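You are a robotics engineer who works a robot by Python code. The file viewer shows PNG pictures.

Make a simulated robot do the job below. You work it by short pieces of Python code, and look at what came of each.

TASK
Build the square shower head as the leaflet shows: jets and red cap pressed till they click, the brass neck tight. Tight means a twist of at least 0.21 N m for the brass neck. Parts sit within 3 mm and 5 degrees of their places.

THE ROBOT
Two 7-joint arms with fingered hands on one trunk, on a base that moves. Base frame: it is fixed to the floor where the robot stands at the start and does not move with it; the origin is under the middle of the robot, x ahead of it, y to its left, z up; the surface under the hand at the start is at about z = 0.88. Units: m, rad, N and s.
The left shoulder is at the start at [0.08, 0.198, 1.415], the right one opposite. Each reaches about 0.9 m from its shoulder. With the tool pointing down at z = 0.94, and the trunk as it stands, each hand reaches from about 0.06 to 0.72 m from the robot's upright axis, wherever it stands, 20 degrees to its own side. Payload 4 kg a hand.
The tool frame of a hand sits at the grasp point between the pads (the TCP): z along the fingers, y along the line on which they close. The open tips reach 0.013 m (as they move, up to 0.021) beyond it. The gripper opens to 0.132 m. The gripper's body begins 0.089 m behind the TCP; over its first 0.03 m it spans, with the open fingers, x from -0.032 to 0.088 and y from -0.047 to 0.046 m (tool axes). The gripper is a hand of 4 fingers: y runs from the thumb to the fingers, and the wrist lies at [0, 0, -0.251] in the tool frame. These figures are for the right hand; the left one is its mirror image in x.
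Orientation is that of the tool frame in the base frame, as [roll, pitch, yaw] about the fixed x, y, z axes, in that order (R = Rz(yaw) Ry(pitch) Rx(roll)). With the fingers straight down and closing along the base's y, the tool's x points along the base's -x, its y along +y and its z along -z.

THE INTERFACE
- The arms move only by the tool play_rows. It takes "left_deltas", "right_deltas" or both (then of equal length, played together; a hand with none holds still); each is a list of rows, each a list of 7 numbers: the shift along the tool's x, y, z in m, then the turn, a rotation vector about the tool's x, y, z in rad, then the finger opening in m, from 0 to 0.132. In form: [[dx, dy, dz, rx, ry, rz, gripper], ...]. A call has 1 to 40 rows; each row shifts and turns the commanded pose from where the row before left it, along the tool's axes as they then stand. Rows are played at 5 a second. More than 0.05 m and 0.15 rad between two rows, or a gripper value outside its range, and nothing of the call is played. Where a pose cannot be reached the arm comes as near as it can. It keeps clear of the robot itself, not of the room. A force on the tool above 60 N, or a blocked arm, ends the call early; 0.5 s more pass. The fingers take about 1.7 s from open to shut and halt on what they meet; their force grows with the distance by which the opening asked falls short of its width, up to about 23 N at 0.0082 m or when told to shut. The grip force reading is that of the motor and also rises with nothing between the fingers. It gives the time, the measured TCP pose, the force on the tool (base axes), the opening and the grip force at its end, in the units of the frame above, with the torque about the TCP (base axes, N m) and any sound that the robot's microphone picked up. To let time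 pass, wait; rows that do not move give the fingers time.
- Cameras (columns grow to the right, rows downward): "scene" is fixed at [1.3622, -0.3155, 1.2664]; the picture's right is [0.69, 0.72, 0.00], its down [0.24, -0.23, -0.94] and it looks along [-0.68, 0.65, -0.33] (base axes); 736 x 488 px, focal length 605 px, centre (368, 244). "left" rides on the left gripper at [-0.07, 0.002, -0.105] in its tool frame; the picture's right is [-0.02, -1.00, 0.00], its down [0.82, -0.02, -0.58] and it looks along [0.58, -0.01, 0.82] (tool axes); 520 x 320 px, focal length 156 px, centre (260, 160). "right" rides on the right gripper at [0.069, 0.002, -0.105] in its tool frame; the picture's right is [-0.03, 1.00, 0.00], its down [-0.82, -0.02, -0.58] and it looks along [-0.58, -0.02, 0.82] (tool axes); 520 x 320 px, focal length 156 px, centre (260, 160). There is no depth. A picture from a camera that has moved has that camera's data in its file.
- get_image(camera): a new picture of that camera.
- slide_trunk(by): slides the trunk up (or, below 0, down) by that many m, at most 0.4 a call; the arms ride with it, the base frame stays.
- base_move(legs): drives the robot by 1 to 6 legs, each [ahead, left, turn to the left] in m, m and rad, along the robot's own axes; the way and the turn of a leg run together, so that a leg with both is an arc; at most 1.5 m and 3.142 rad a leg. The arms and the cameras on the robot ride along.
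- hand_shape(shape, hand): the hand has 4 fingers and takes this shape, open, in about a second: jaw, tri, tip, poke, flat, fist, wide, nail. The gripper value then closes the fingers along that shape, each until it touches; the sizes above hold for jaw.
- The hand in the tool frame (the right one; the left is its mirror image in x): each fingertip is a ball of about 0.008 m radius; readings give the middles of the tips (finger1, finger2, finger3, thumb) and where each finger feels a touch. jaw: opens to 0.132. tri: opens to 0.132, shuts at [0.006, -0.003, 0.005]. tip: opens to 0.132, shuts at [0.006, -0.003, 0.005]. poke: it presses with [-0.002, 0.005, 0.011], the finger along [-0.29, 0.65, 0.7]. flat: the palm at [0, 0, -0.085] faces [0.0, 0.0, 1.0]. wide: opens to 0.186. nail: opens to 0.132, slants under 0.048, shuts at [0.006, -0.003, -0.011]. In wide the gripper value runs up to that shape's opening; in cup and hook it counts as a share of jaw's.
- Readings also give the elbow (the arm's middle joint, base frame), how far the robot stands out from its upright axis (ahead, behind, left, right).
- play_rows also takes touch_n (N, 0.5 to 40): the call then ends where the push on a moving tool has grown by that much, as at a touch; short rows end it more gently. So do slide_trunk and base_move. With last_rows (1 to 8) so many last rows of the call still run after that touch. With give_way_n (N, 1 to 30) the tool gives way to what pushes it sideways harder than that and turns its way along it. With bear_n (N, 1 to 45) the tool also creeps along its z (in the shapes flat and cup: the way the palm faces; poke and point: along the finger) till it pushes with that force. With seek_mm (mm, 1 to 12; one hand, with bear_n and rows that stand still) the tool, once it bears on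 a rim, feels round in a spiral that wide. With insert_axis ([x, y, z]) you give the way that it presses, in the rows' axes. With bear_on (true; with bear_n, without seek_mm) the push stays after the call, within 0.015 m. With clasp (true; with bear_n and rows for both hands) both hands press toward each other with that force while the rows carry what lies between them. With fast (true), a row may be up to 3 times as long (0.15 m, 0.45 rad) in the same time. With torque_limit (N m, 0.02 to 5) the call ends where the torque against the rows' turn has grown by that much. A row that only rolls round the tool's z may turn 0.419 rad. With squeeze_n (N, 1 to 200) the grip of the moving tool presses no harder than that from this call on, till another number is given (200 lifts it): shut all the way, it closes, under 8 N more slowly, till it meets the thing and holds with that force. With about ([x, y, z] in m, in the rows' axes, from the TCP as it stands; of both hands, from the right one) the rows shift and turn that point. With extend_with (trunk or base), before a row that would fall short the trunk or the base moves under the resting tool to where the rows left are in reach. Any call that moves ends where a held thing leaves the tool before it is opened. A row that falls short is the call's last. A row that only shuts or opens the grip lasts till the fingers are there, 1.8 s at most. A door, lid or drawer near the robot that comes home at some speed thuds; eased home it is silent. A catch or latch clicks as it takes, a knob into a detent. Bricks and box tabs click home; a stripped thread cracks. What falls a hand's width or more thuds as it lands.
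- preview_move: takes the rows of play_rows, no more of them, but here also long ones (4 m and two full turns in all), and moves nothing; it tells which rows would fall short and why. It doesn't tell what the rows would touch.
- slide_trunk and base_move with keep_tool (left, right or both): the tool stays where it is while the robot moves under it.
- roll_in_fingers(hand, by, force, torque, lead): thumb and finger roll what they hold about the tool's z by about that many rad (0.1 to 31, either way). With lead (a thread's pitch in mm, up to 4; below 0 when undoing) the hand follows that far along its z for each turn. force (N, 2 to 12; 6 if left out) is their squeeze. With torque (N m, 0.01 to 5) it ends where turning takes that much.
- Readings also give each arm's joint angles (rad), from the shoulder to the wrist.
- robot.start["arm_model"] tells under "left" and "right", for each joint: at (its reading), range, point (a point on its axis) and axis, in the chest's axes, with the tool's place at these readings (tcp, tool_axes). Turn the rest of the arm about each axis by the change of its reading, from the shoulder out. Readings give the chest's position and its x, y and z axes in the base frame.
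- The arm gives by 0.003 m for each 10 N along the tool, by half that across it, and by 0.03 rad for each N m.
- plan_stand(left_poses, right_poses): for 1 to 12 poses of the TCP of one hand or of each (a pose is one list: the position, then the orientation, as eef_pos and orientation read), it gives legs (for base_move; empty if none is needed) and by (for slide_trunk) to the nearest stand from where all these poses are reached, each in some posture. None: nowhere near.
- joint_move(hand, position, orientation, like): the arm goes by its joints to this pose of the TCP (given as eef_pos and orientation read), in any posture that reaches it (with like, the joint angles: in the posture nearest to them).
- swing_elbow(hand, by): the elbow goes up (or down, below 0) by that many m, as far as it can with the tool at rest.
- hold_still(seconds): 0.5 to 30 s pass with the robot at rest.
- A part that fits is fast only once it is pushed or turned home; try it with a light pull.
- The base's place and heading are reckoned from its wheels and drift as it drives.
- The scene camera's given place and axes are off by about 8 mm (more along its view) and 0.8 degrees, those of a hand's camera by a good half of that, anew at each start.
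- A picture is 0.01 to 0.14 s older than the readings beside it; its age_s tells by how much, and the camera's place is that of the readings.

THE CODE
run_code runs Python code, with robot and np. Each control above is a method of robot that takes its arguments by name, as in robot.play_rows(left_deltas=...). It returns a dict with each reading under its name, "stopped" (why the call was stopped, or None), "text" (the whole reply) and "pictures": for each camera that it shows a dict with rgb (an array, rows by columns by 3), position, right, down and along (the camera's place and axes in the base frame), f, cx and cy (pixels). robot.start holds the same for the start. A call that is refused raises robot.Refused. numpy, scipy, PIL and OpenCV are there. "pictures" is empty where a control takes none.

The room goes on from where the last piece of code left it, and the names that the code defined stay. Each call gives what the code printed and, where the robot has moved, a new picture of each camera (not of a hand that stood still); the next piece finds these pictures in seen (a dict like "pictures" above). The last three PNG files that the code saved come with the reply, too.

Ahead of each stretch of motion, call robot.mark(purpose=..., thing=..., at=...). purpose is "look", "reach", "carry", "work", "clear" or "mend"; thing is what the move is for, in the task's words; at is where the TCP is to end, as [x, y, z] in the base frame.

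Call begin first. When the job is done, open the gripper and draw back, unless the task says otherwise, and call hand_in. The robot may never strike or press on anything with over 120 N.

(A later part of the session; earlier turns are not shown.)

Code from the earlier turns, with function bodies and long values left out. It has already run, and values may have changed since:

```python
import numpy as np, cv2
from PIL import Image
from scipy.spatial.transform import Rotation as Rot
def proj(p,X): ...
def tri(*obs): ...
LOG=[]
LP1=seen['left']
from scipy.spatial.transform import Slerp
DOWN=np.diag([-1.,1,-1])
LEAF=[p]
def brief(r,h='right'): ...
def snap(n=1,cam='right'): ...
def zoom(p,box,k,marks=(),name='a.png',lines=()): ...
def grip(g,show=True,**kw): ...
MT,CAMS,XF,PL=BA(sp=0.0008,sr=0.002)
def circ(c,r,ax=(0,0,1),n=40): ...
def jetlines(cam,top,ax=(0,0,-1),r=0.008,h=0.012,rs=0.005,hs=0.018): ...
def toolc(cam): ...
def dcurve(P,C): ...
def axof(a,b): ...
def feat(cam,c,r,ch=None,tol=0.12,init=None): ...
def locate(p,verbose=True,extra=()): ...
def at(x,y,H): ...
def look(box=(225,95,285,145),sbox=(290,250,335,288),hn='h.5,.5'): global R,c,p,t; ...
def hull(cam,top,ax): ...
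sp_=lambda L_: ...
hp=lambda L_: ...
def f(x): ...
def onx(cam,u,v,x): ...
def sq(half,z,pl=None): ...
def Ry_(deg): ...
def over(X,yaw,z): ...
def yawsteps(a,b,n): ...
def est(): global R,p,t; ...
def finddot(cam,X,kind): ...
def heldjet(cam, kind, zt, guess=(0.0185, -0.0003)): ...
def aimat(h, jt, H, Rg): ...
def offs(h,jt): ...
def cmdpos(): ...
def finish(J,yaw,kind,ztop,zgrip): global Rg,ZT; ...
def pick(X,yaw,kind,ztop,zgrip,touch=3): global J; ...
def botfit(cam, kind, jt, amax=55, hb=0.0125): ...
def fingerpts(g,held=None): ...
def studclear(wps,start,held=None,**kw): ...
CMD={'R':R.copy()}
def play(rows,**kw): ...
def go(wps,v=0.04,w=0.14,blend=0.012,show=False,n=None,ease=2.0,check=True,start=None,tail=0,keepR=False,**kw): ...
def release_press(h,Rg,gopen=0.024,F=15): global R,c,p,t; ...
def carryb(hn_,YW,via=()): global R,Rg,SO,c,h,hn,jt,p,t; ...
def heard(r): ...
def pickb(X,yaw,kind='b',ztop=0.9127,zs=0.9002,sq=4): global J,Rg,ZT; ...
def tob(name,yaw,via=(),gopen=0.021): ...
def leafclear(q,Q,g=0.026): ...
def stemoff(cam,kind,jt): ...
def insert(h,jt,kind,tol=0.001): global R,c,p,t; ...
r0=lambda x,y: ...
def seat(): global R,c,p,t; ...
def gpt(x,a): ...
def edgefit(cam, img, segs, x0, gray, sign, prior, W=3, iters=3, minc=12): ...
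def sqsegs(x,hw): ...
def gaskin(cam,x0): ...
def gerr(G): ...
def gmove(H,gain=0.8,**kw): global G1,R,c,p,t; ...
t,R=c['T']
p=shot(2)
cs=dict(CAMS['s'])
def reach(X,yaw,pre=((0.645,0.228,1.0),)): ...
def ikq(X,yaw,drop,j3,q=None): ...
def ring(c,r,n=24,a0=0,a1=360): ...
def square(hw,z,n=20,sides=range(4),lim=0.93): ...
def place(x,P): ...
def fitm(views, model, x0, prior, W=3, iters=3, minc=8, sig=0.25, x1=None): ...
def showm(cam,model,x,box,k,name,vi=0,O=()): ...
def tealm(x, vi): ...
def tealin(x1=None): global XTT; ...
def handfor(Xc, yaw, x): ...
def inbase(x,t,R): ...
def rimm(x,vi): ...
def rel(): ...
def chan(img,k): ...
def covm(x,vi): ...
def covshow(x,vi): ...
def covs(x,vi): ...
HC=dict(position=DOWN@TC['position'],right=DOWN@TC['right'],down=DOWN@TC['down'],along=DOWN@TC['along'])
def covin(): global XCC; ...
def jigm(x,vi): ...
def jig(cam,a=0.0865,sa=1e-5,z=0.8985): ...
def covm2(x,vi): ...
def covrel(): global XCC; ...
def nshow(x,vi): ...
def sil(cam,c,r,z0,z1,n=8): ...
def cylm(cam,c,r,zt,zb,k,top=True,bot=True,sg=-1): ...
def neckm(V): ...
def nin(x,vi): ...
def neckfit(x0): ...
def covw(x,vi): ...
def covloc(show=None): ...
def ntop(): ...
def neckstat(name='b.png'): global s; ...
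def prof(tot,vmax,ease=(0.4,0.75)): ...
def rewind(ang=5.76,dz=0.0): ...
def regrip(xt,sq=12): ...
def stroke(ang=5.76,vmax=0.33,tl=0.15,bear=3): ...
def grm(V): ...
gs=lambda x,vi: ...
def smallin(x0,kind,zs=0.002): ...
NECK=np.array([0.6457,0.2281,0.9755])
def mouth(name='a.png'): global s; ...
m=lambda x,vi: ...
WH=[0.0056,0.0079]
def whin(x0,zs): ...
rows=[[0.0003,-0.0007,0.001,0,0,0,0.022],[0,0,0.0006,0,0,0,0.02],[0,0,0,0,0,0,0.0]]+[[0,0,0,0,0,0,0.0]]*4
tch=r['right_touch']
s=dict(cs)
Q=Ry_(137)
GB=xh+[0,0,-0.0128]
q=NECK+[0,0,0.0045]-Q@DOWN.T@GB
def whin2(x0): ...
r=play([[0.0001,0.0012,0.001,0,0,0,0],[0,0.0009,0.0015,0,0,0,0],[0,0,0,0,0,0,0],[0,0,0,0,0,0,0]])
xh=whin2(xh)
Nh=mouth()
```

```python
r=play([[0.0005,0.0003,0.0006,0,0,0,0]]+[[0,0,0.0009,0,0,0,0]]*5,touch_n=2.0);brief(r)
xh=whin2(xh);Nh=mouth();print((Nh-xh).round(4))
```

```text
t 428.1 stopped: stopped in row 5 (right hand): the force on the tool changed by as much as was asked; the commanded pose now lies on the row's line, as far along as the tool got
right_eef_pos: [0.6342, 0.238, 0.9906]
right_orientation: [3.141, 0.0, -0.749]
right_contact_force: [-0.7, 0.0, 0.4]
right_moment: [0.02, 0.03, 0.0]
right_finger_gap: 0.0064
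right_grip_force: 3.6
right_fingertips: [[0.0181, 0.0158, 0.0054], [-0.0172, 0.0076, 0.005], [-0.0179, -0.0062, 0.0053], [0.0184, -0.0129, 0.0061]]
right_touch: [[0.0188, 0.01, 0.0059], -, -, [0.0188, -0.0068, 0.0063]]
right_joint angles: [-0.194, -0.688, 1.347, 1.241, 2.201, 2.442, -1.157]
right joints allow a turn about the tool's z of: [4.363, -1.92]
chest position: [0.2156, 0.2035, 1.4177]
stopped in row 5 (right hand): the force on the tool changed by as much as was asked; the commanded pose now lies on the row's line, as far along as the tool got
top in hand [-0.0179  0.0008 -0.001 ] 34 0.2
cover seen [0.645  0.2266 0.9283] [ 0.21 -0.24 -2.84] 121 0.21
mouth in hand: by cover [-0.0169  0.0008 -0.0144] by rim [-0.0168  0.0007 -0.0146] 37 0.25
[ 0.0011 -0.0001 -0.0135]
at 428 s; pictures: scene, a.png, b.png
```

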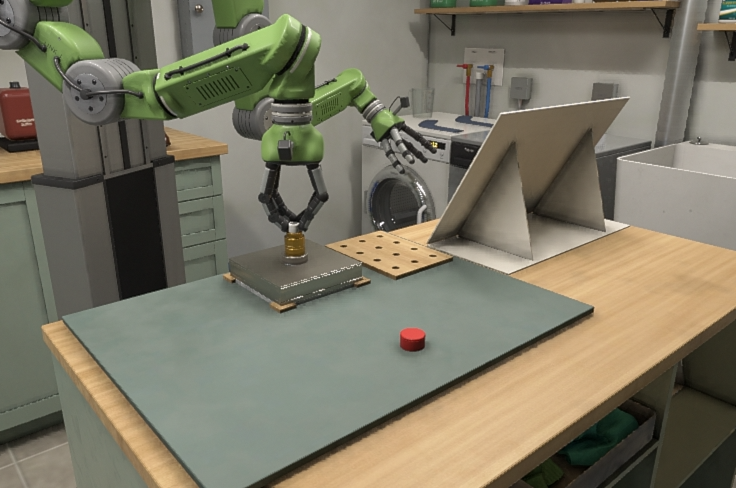

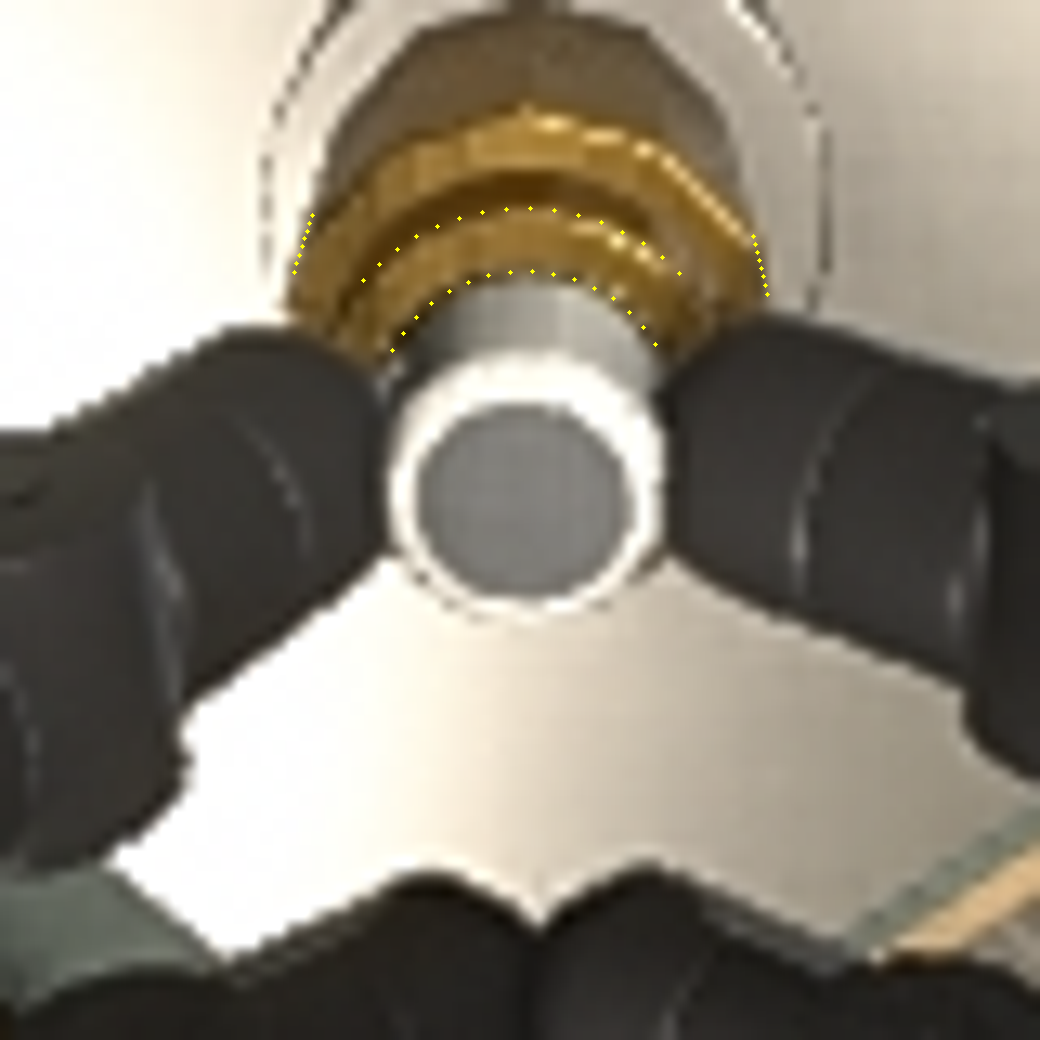

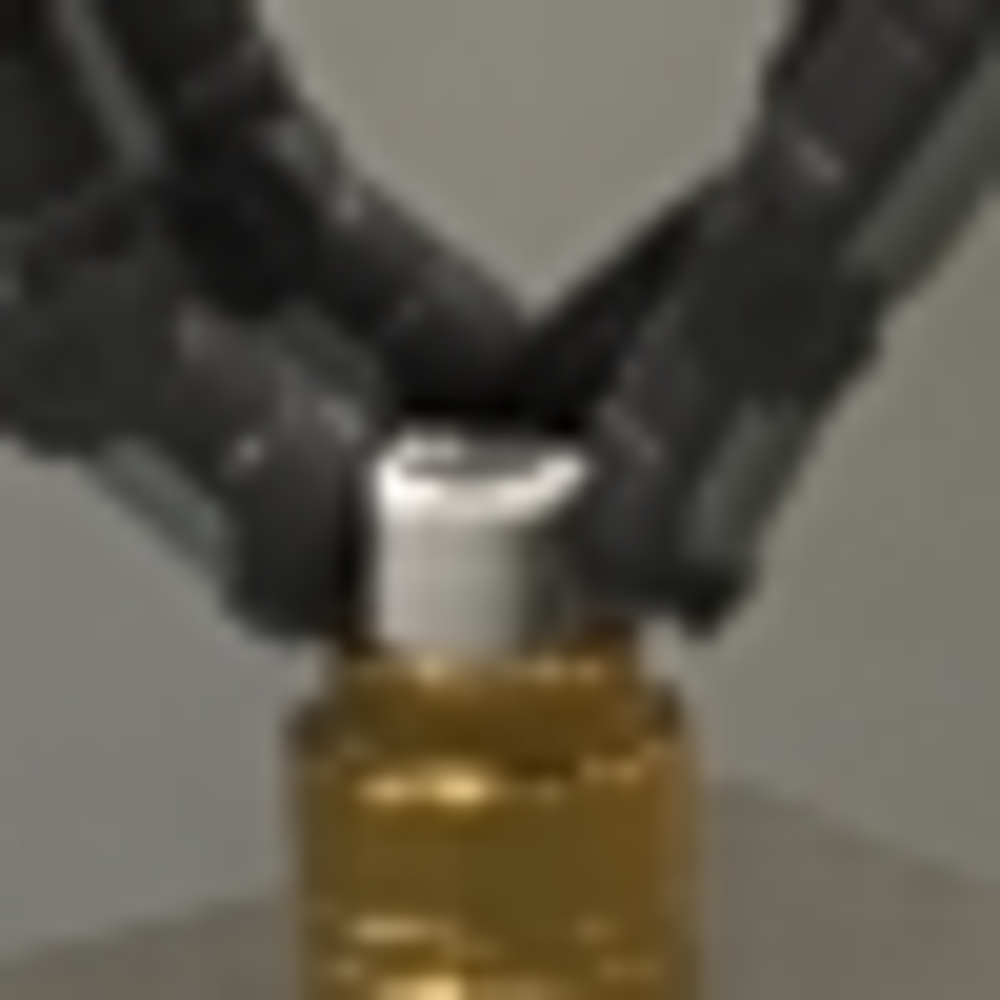

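```python
r=play([[-0.0008,0,0,0,0,0,0],[-0.0006,0,0.0003,0,0,0,0]]+[[0,0,0.0007,0,0,0,0]]*4,touch_n=2.0);brief(r)
xh=whin2(xh);Nh=mouth();print((Nh-xh).round(4))
```

```text
t 429.8 stopped: stopped in row 6 (right hand): the force on the tool changed by as much as was asked; the commanded pose now lies on the row's line, as far along as the tool got
right_eef_pos: [0.6323, 0.2417, 0.9889]
right_orientation: [3.141, 0.0, -0.749]
right_contact_force: [1.1, -1.1, 0.1]
right_moment: [0.0, -0.02, -0.01]
right_finger_gap: 0.0059
right_grip_force: 4.0
right_fingertips: [[0.0181, 0.0158, 0.0054], [-0.0172, 0.0076, 0.005], [-0.0179, -0.0062, 0.0053], [0.0184, -0.0129, 0.0061]]
right_touch: [[0.0174, 0.0091, 0.0061], -, -, [0.0195, -0.0075, 0.0056]]
right_joint angles: [-0.202, -0.689, 1.344, 1.244, 2.201, 2.442, -1.148]
right joints allow a turn about the tool's z of: [4.363, -1.92]
chest position: [0.2157, 0.2034, 1.4177]
stopped in row 6 (right hand): the force on the tool changed by as much as was asked; the commanded pose now lies on the row's line, as far along as the tool got
top in hand [-0.0176  0.0007 -0.001 ] 34 0.11
cover seen [0.6444 0.227  0.9277] [ 0.2  -0.23 -2.86] 138 0.2
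mouth in hand: by cover [-0.0193  0.0007 -0.0136] by rim [-0.0194  0.0009 -0.0137] 48 0.22
[-0.0017  0.0002 -0.0127]
at 430 s; pictures: scene, a.png, b.png
```

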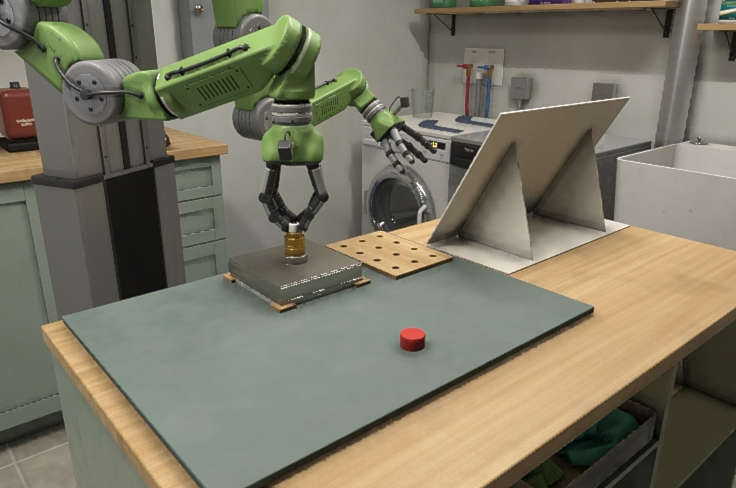

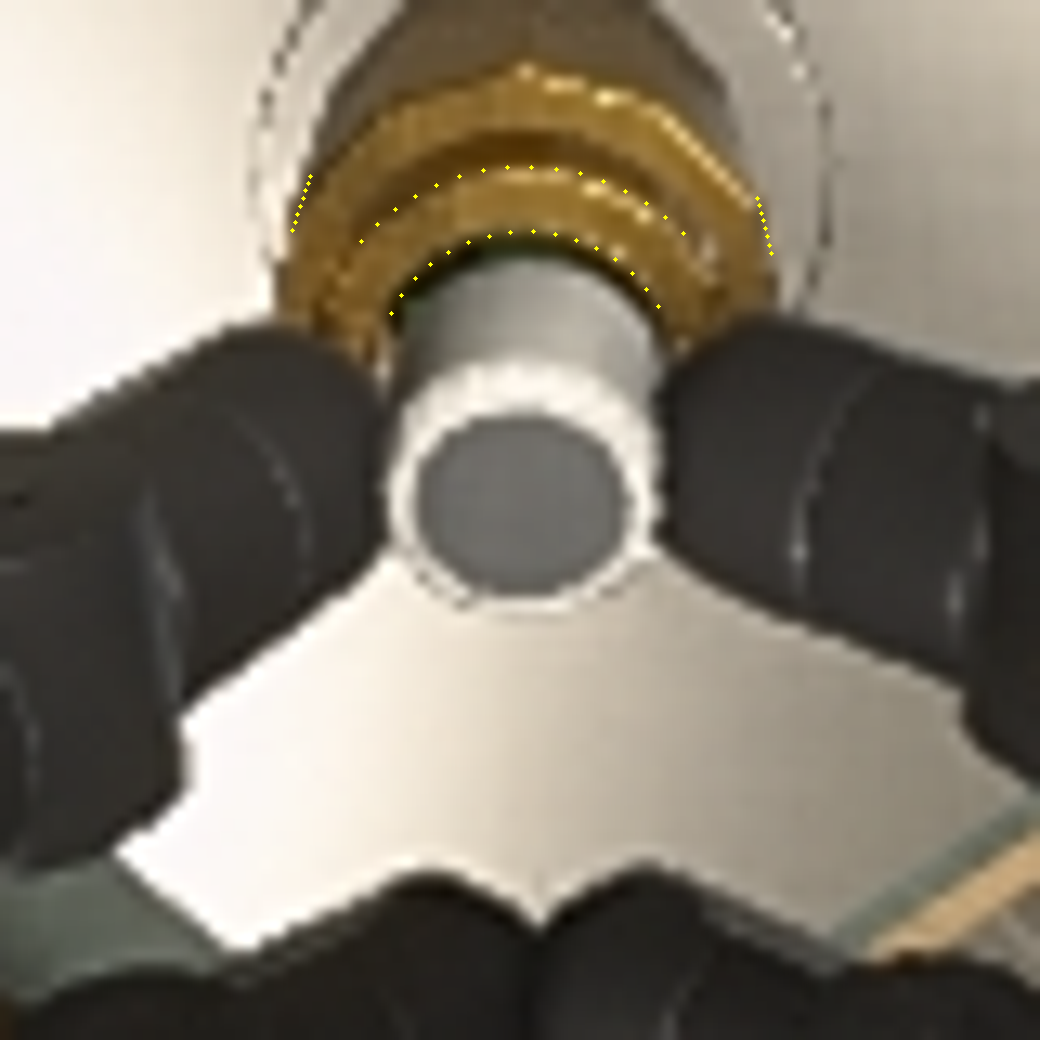

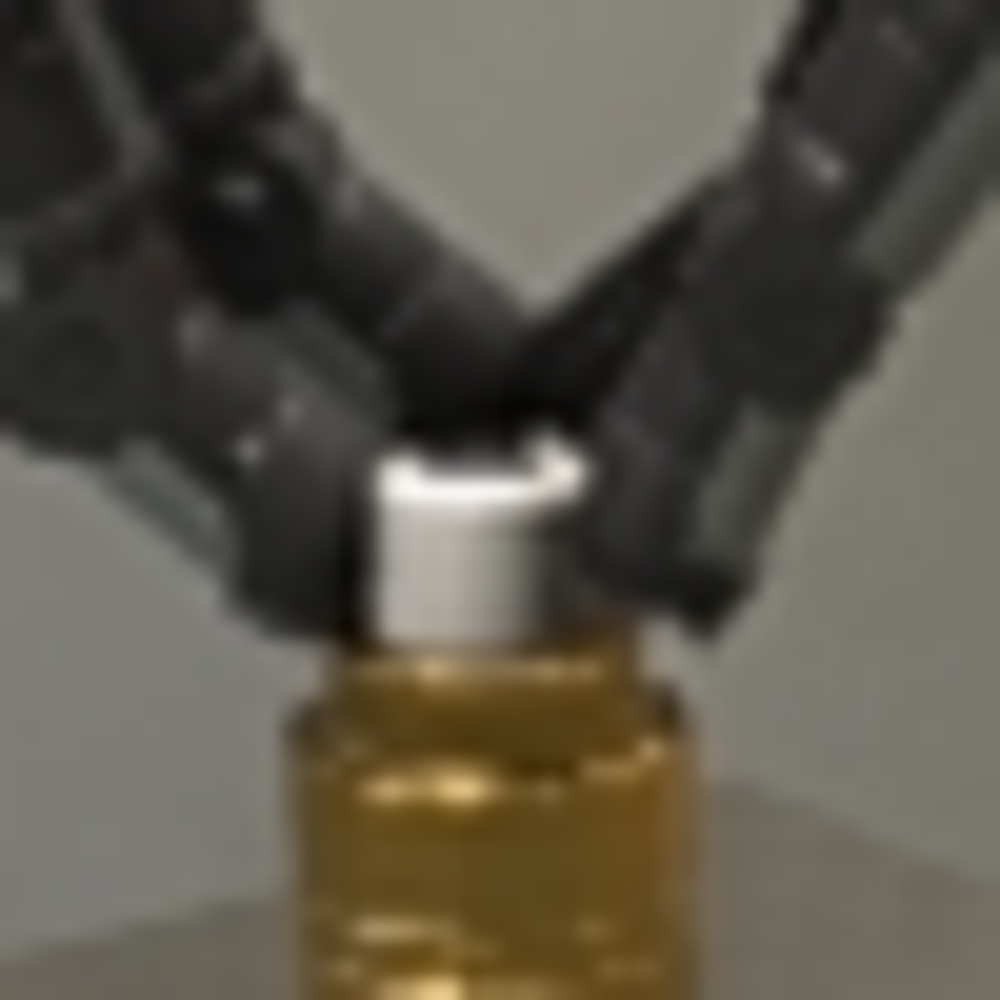

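```python
robot.mark(purpose='clear',thing='white filter',at=[0.633,0.241,1.0])
r=play([[0.0003,0,0,0,0,0,0.012]]+[[0,0,0,0,0,0,g] for g in (0.016,0.018,0.02,0.02)]);brief(r)
est();CAMS['w12']=p;zoom(p,(215,95,295,175),13,name='a.png')
s=dict(cs);s['rgb']=snap(5,'scene')['rgb'];zoom(s,(270,200,320,250),20,name='b.png')
```

```text
t 431.8 stopped: None
right_eef_pos: [0.632, 0.2398, 0.9891]
right_orientation: [3.141, 0.0, -0.749]
right_contact_force: [-0.3, -0.1, 0.3]
right_mean force: [-0.05, -0.27, -0.35]
right_moment: [-0.03, -0.01, -0.02]
right_finger_gap: 0.0198
right_grip_force: 0.0
right_fingertips: [[0.0184, 0.0177, 0.005], [-0.0183, 0.0181, 0.0046], [-0.0179, -0.0187, 0.0044], [0.0178, -0.0178, 0.005]]
right_joint angles: [-0.199, -0.691, 1.344, 1.248, 2.203, 2.44, -1.15]
right joints allow a turn about the tool's z of: [4.363, -1.92]
chest position: [0.2156, 0.2036, 1.4177]
at 432 s; pictures: scene, right, a.png, b.png
```

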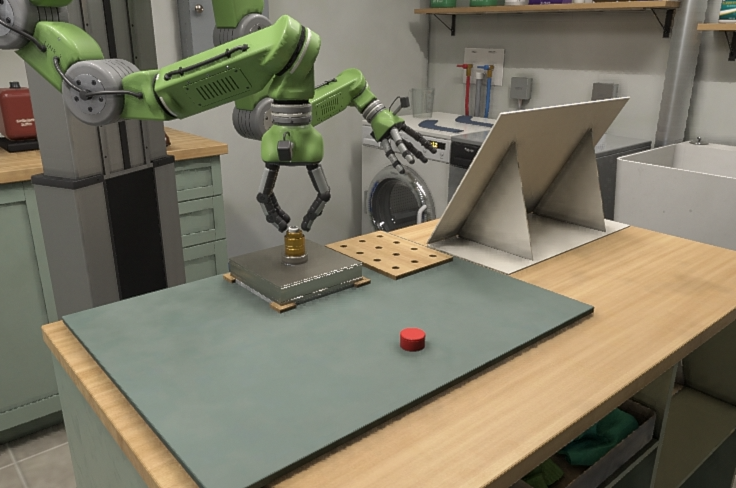

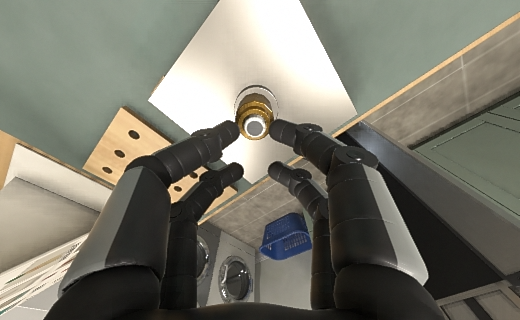

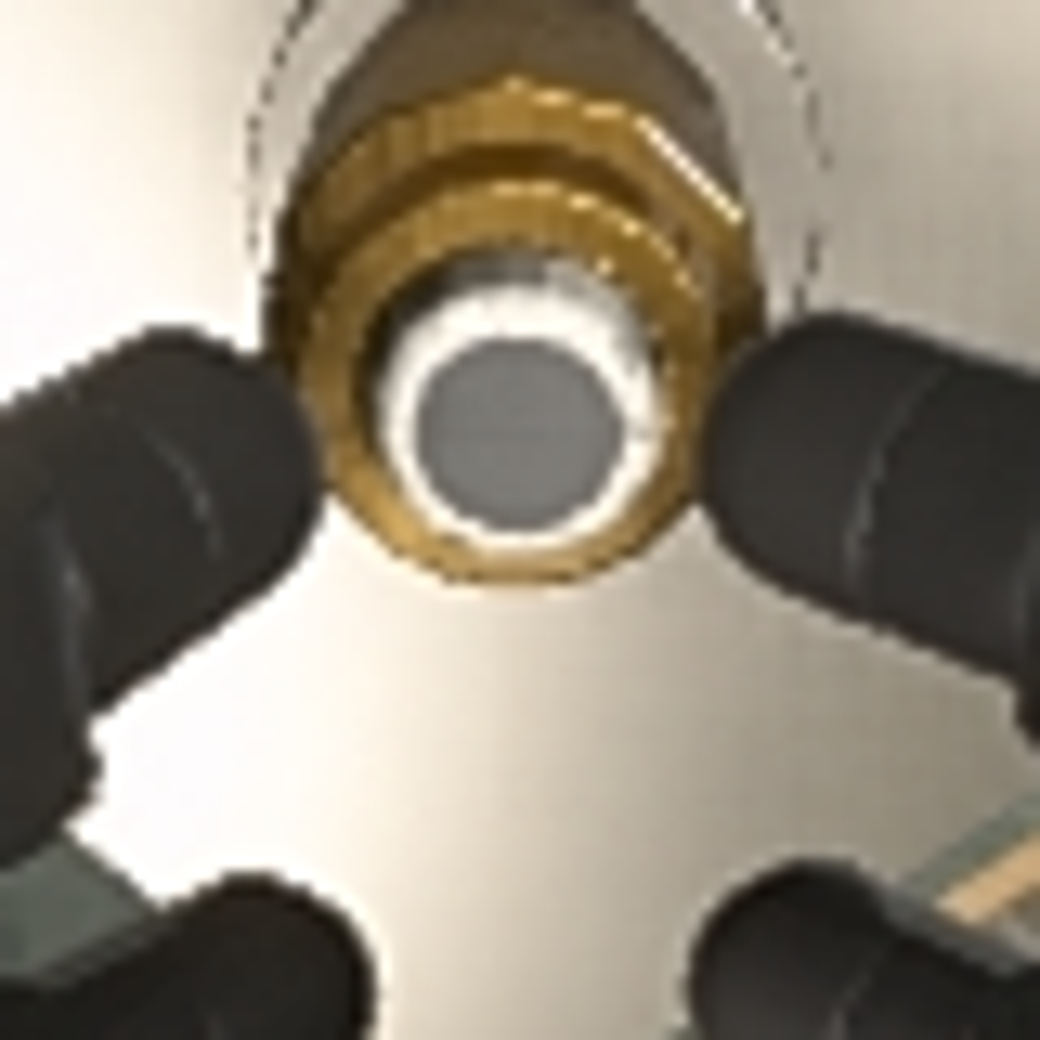

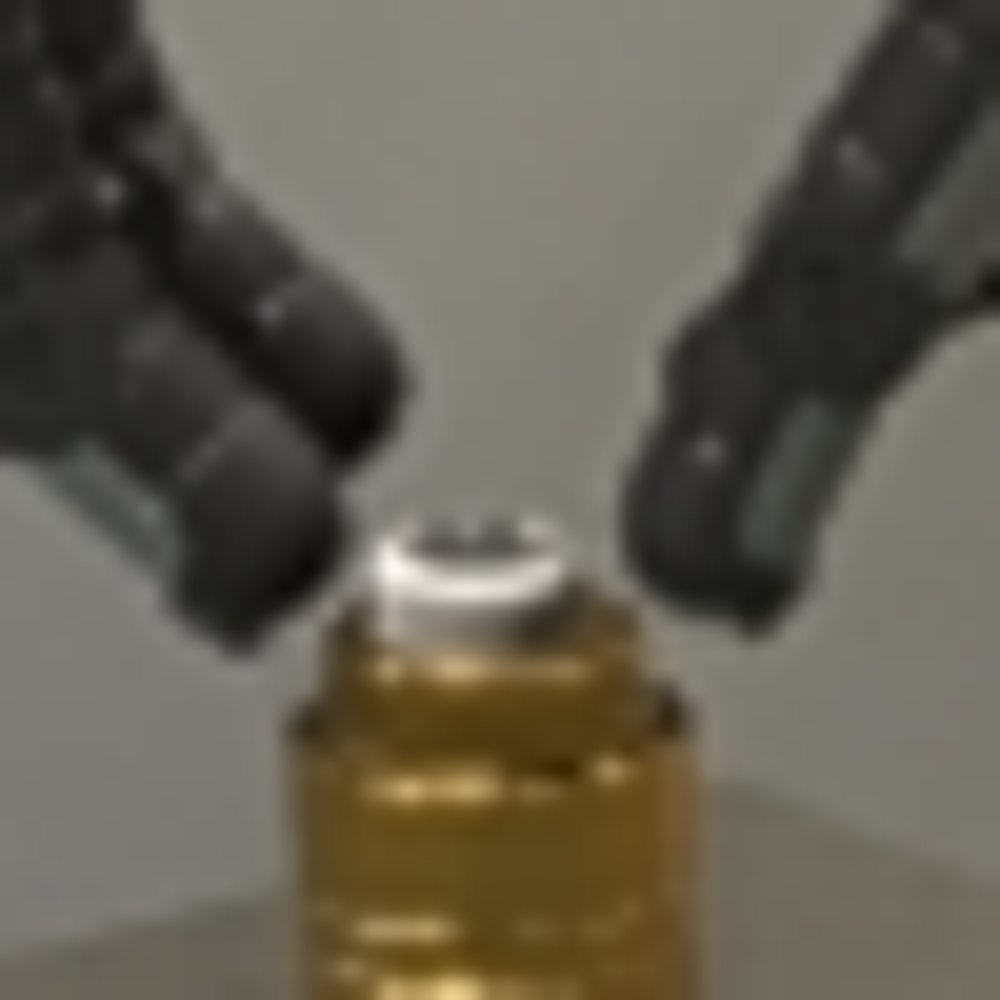

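```python
Image.fromarray(LP1['rgb']).resize((1560,960),Image.BICUBIC).save('a.png')
print(type(LEAF), getattr(LEAF,'shape',None))
import glob,os;print([(f,os.path.getsize(f)) for f in glob.glob('*.png')])
Xw,e=tri((p,215+520/13,95+434/13),(s,270+470/20,200+548/20));Xn_,e2=tri((p,215+508/13,95+392/13),(s,270+485/20,200+632/20));print(Xw.round(4),e,Xn_.round(4),e2,(Xw-Xn_).round(4))
print(len(LOG),[ (i,list(q['pictures'].keys())) for i,q in enumerate(LOG[:12]) if q.get('pictures')])
```

```text
<class 'list'> None
[('a.png', 979695), ('c.png', 242956), ('b.png', 269875)]
[0.6453 0.2268 0.9829] [0.0, 0.0] [0.6456 0.2276 0.976 ] [0.0, 0.0] [-0.0003 -0.0008  0.0069]
222 []
at 432 s; pictures: a.png
```

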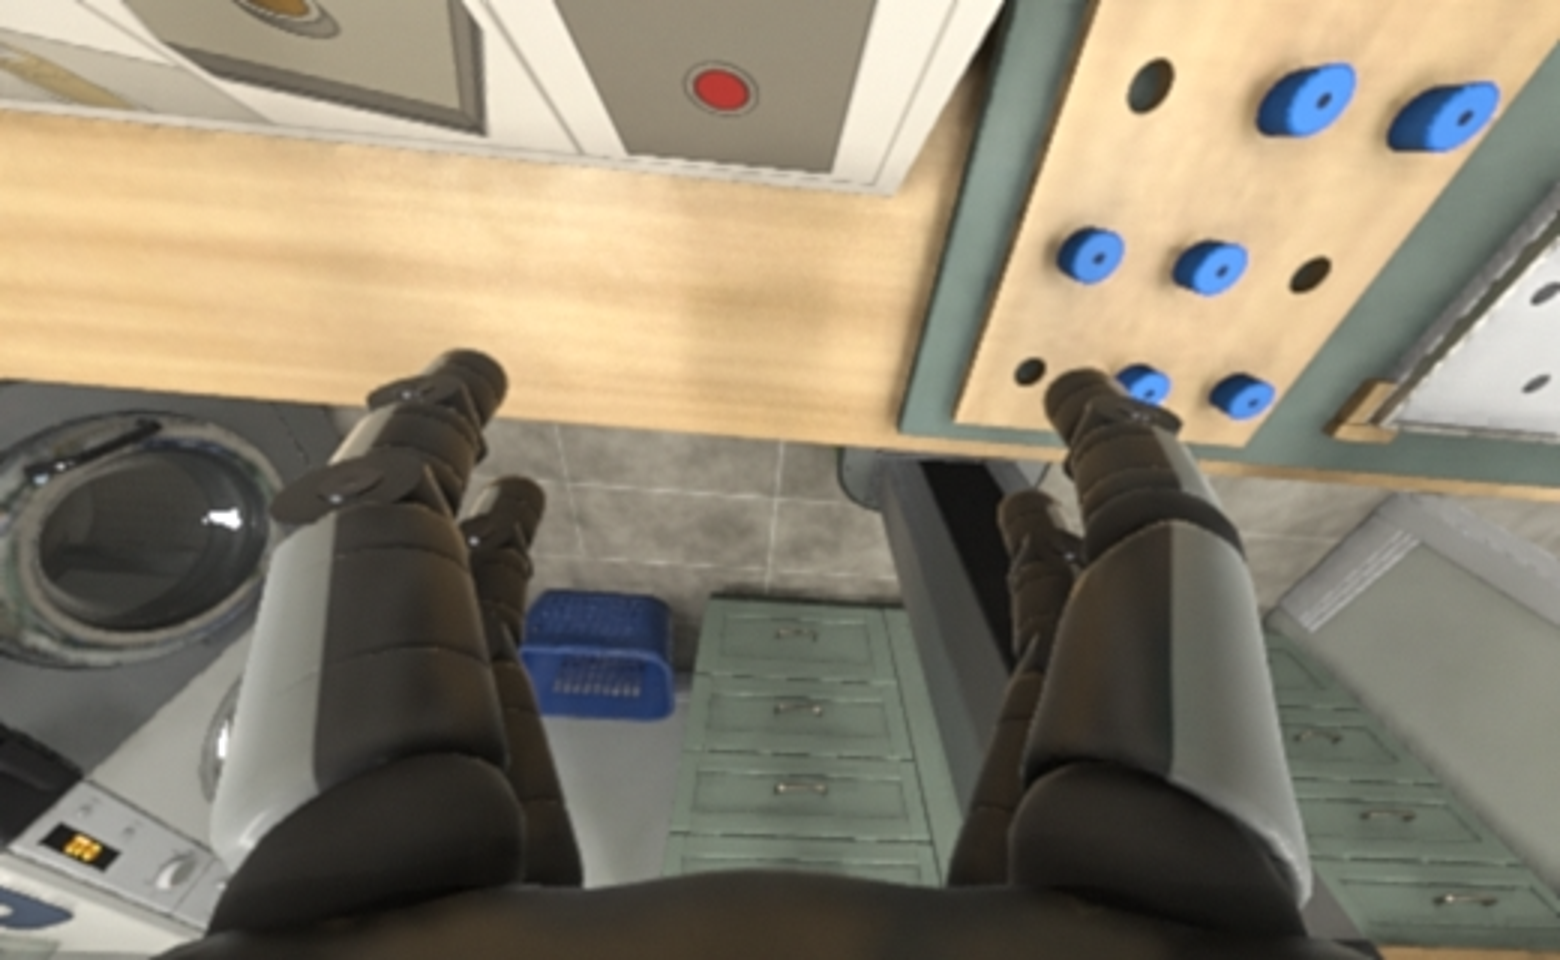

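```python
robot.mark(purpose='reach',thing='red cap',at=[0.9129,0.2094,0.9095])
CMD['R']=Slerp([0,1],Rot.from_matrix([CMD['R'],R])) (0.5).as_matrix()
Q=Ry_(137);q=np.array([*XF['cap'][:2],0.934])
wps=[(t+[0,0,0.018],R,0.026),((0.70,0.232,1.007),Q,0.032),(q+[-0.02,0.002,0.02],Q,0.036),(q,Q,0.036)]
r=go(wps,start=(t,R),v=0.03,blend=0.006,tail=1);brief(r)
def capin(x0,zs=0.0003,name='a.png'):
    est();cam=dict(p);cam.update(HC)
    m=lambda x,vi:[(*ring([0,0,0],0.0154,16,-50,50),'red',-1),(*ring([0,0,0],0.0154,12,60,115),'red',-1),(*ring([0,0,0],0.0154,12,245,300),'red',-1),(*ring([0,0,0],0.015,12,150,210),'red',-1),(*ring([0,0,-0.0164],0.0154,12,160,200),'red',-1)]
    x,n,e,O=fitm([cam],m,[*x0,0,0,0],[.003,.003,zs,1e-4,1e-4,1e-5],W=3,iters=4);print('cap top in hand',x[:3].round(4),n,e);showm(cam,m,x,(205,100,305,190),11,name);return x[:3]
est();xh=capin([0,0,0.9101-t[2]]);Cp=t+R@DOWN.T@xh;print(Cp)
```

```text
t 435.0 stopped: None
right_eef_pos: [0.9114, 0.2097, 0.9333]
right_orientation: [3.141, 0.0, -0.749]
right_contact_force: [0.5, 0.6, 0.1]
right_moment: [0.03, 0.0, -0.03]
right_finger_gap: 0.0347
right_grip_force: 0.0
right_fingertips: [[0.0181, 0.0252, 0.0066], [-0.0184, 0.025, 0.0048], [-0.0179, -0.0254, 0.0065], [0.0173, -0.0259, 0.0051]]
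right_joint angles: [0.134, 0.613, 0.466, 0.456, 2.552, 1.861, -1.134]
right joints allow a turn about the tool's z of: [4.189, -1.92]
chest position: [0.2166, 0.2049, 1.4174]
cap top in hand [-0.001  -0.0012 -0.0213] 64 0.13
[0.9124 0.2109 0.911 ]
at 435 s; pictures: scene, right, a.png
```

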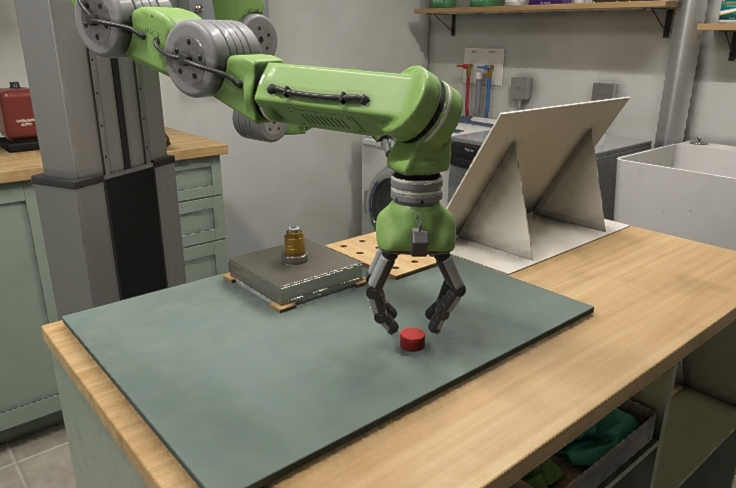

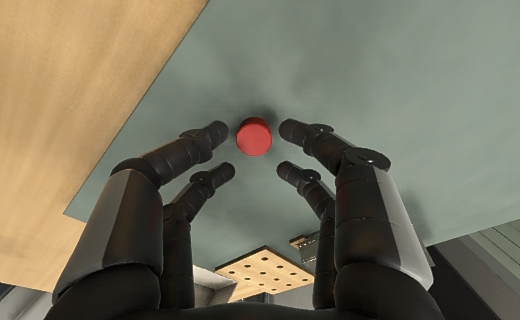

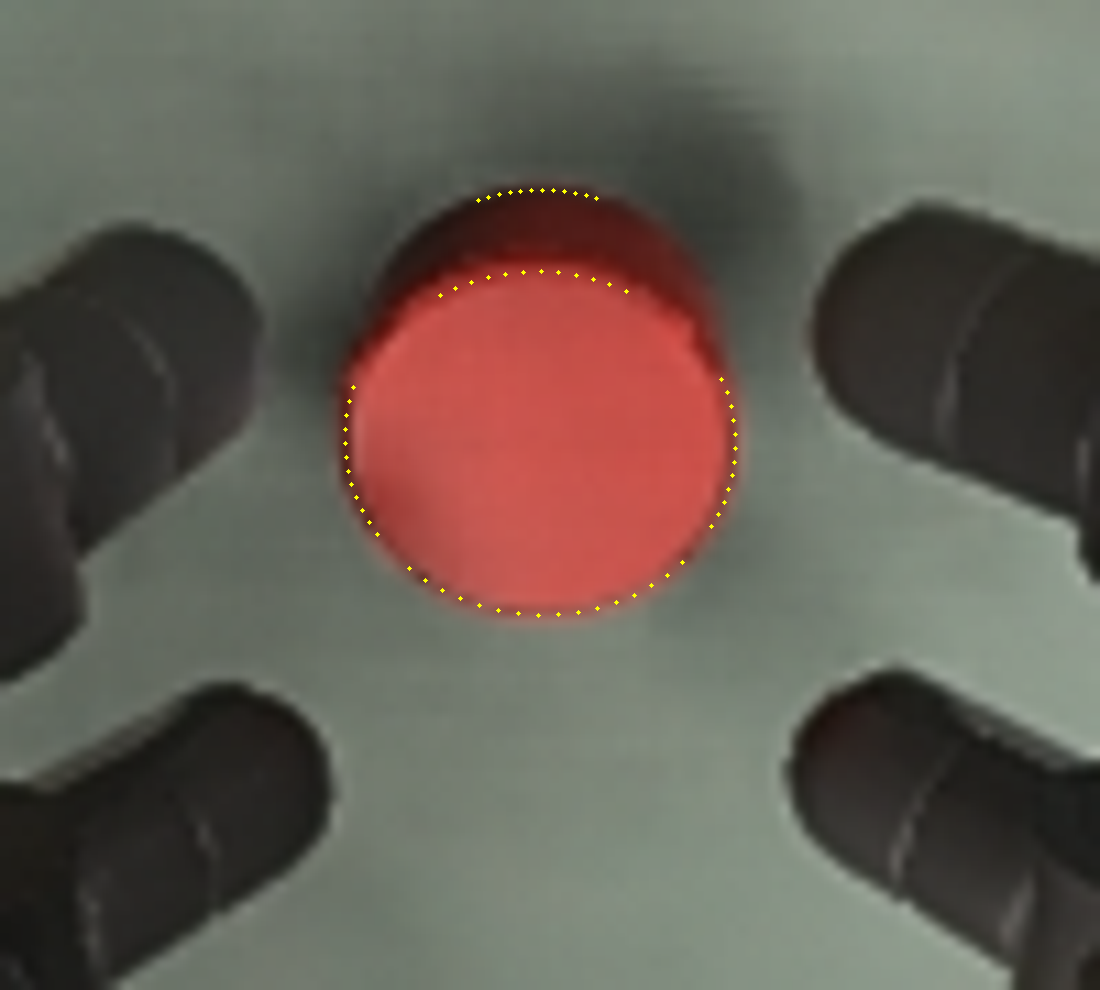

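```python
CMD['R']=Slerp([0,1],Rot.from_matrix([CMD['R'],R])) (0.5).as_matrix()
q=np.array([0.9122,0.2108,0.9088])
r=go([(q+[0,0,0.012],Q,0.034),(q,Q,0.03)],start=(t,R),v=0.008,blend=0.002,tail=2);brief(r)
est();xh=capin([0,0,0.9105-t[2]]);print(t)
```

```text
t 436.6 stopped: None
right_eef_pos: [0.9131, 0.209, 0.9099]
right_orientation: [-3.141, 0.0, -0.749]
right_contact_force: [-0.6, -0.2, -0.7]
right_mean force: [0.0, 0.3, -0.29]
right_moment: [0.0, -0.02, -0.02]
right_finger_gap: 0.0303
right_grip_force: 0.0
right_fingertips: [[0.0176, 0.023, 0.0041], [-0.018, 0.0231, 0.005], [-0.0187, -0.0233, 0.0043], [0.0185, -0.0226, 0.0047]]
right_joint angles: [0.136, 0.67, 0.363, 0.433, 2.595, 1.765, -1.091]
right joints allow a turn about the tool's z of: [4.014, -1.92]
chest position: [0.2168, 0.2049, 1.4174]
cap top in hand [ 0.0003 -0.0004  0.0018] 64 0.29
[0.9127 0.2094 0.9094]
at 437 s; pictures: scene, right, a.png
```

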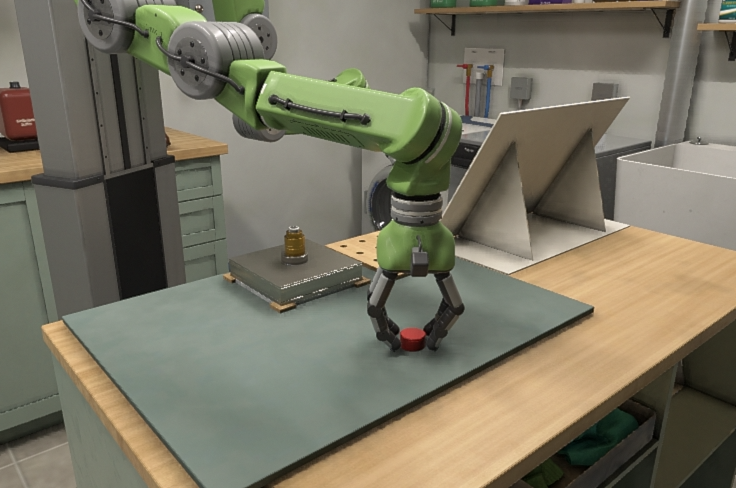

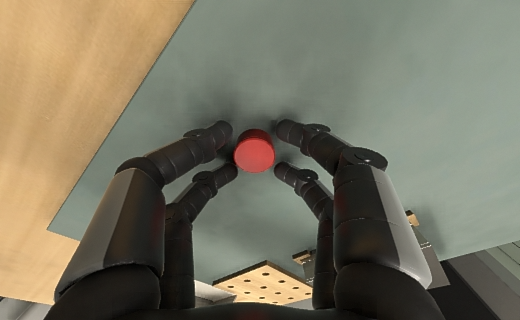

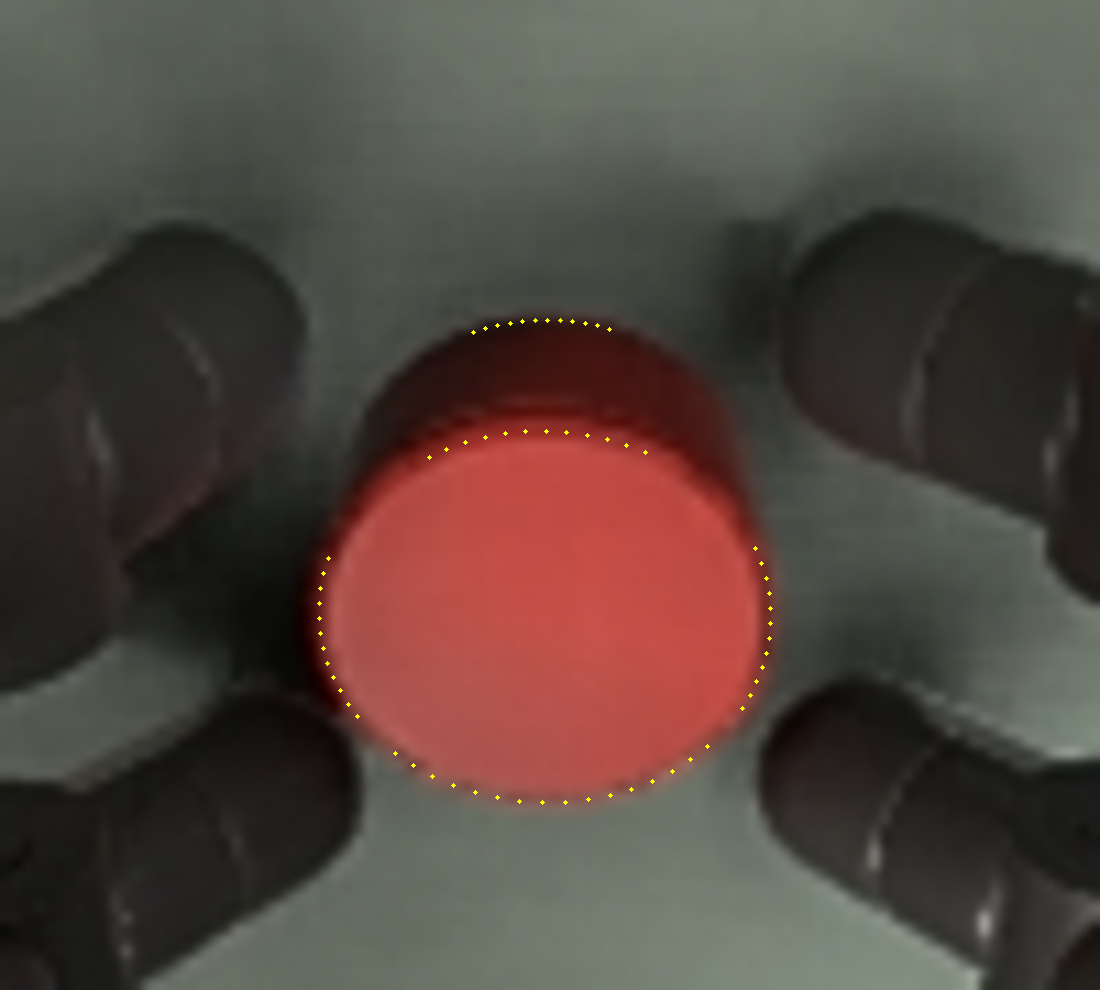

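```python
rows=[[0,0,0.0005,0,0,0,0.018],[0,0,0,0,0,0,0.0]]+[[0,0,0,0,0,0,0.0]]*4
r=play(rows,squeeze_n=10);brief(r)
assert sum(k is not None for k in r['right_touch'])>=3
robot.mark(purpose='carry',thing='red cap',at=[0.6456,0.2276,0.982])
r=play([[0,0,-0.002,0,0,0,0],[0,0,-0.004,0,0,0,0],[0,0,-0.005,0,0,0,0],[0,0,-0.003,0,0,0,0]]);print(r['stopped'],r['right_touch'])
xh=capin(xh,0.001);print(t)
s=dict(cs);s['rgb']=snap(5,'scene')['rgb'];G=t+R@DOWN.T@xh;zoom(s,(380,300,445,352),17,name='b.png',lines=[proj(s,circ(G,0.0155)),proj(s,circ(G-[0,0,0.0164],0.0155))])
```

```text
t 439.1 stopped: None
right_eef_pos: [0.9135, 0.2093, 0.91]
right_orientation: [3.141, 0.0, -0.749]
right_contact_force: [0.2, 0.2, -0.7]
right_mean force: [-0.15, 0.12, -0.05]
right_moment: [0.04, 0.04, 0.01]
right_finger_gap: 0.0126
right_grip_force: 10.0
right_fingertips: [[0.0186, 0.01, 0.0029], [-0.0174, 0.0089, 0.0028], [-0.018, -0.0096, 0.0027], [0.0185, -0.0109, 0.0042]]
right_touch: [[0.0142, 0.0068, 0.0021], [-0.0143, 0.0058, 0.0015], [-0.0133, -0.0074, 0.0017], [0.0142, -0.0077, 0.0024]]
right_joint angles: [0.134, 0.674, 0.36, 0.431, 2.597, 1.763, -1.091]
right joints allow a turn about the tool's z of: [4.014, -1.92]
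chest position: [0.2169, 0.2049, 1.4174]
None [[0.0137, 0.0064, 0.0018], [-0.0139, 0.0072, 0.0023], [-0.014, -0.0084, 0.0017], [0.0137, -0.0075, 0.0025]]
cap top in hand [-0.0014 -0.0007  0.0046] 55 0.2
[0.9124 0.2093 0.9234]
at 440 s; pictures: scene, right, a.png, b.png
```

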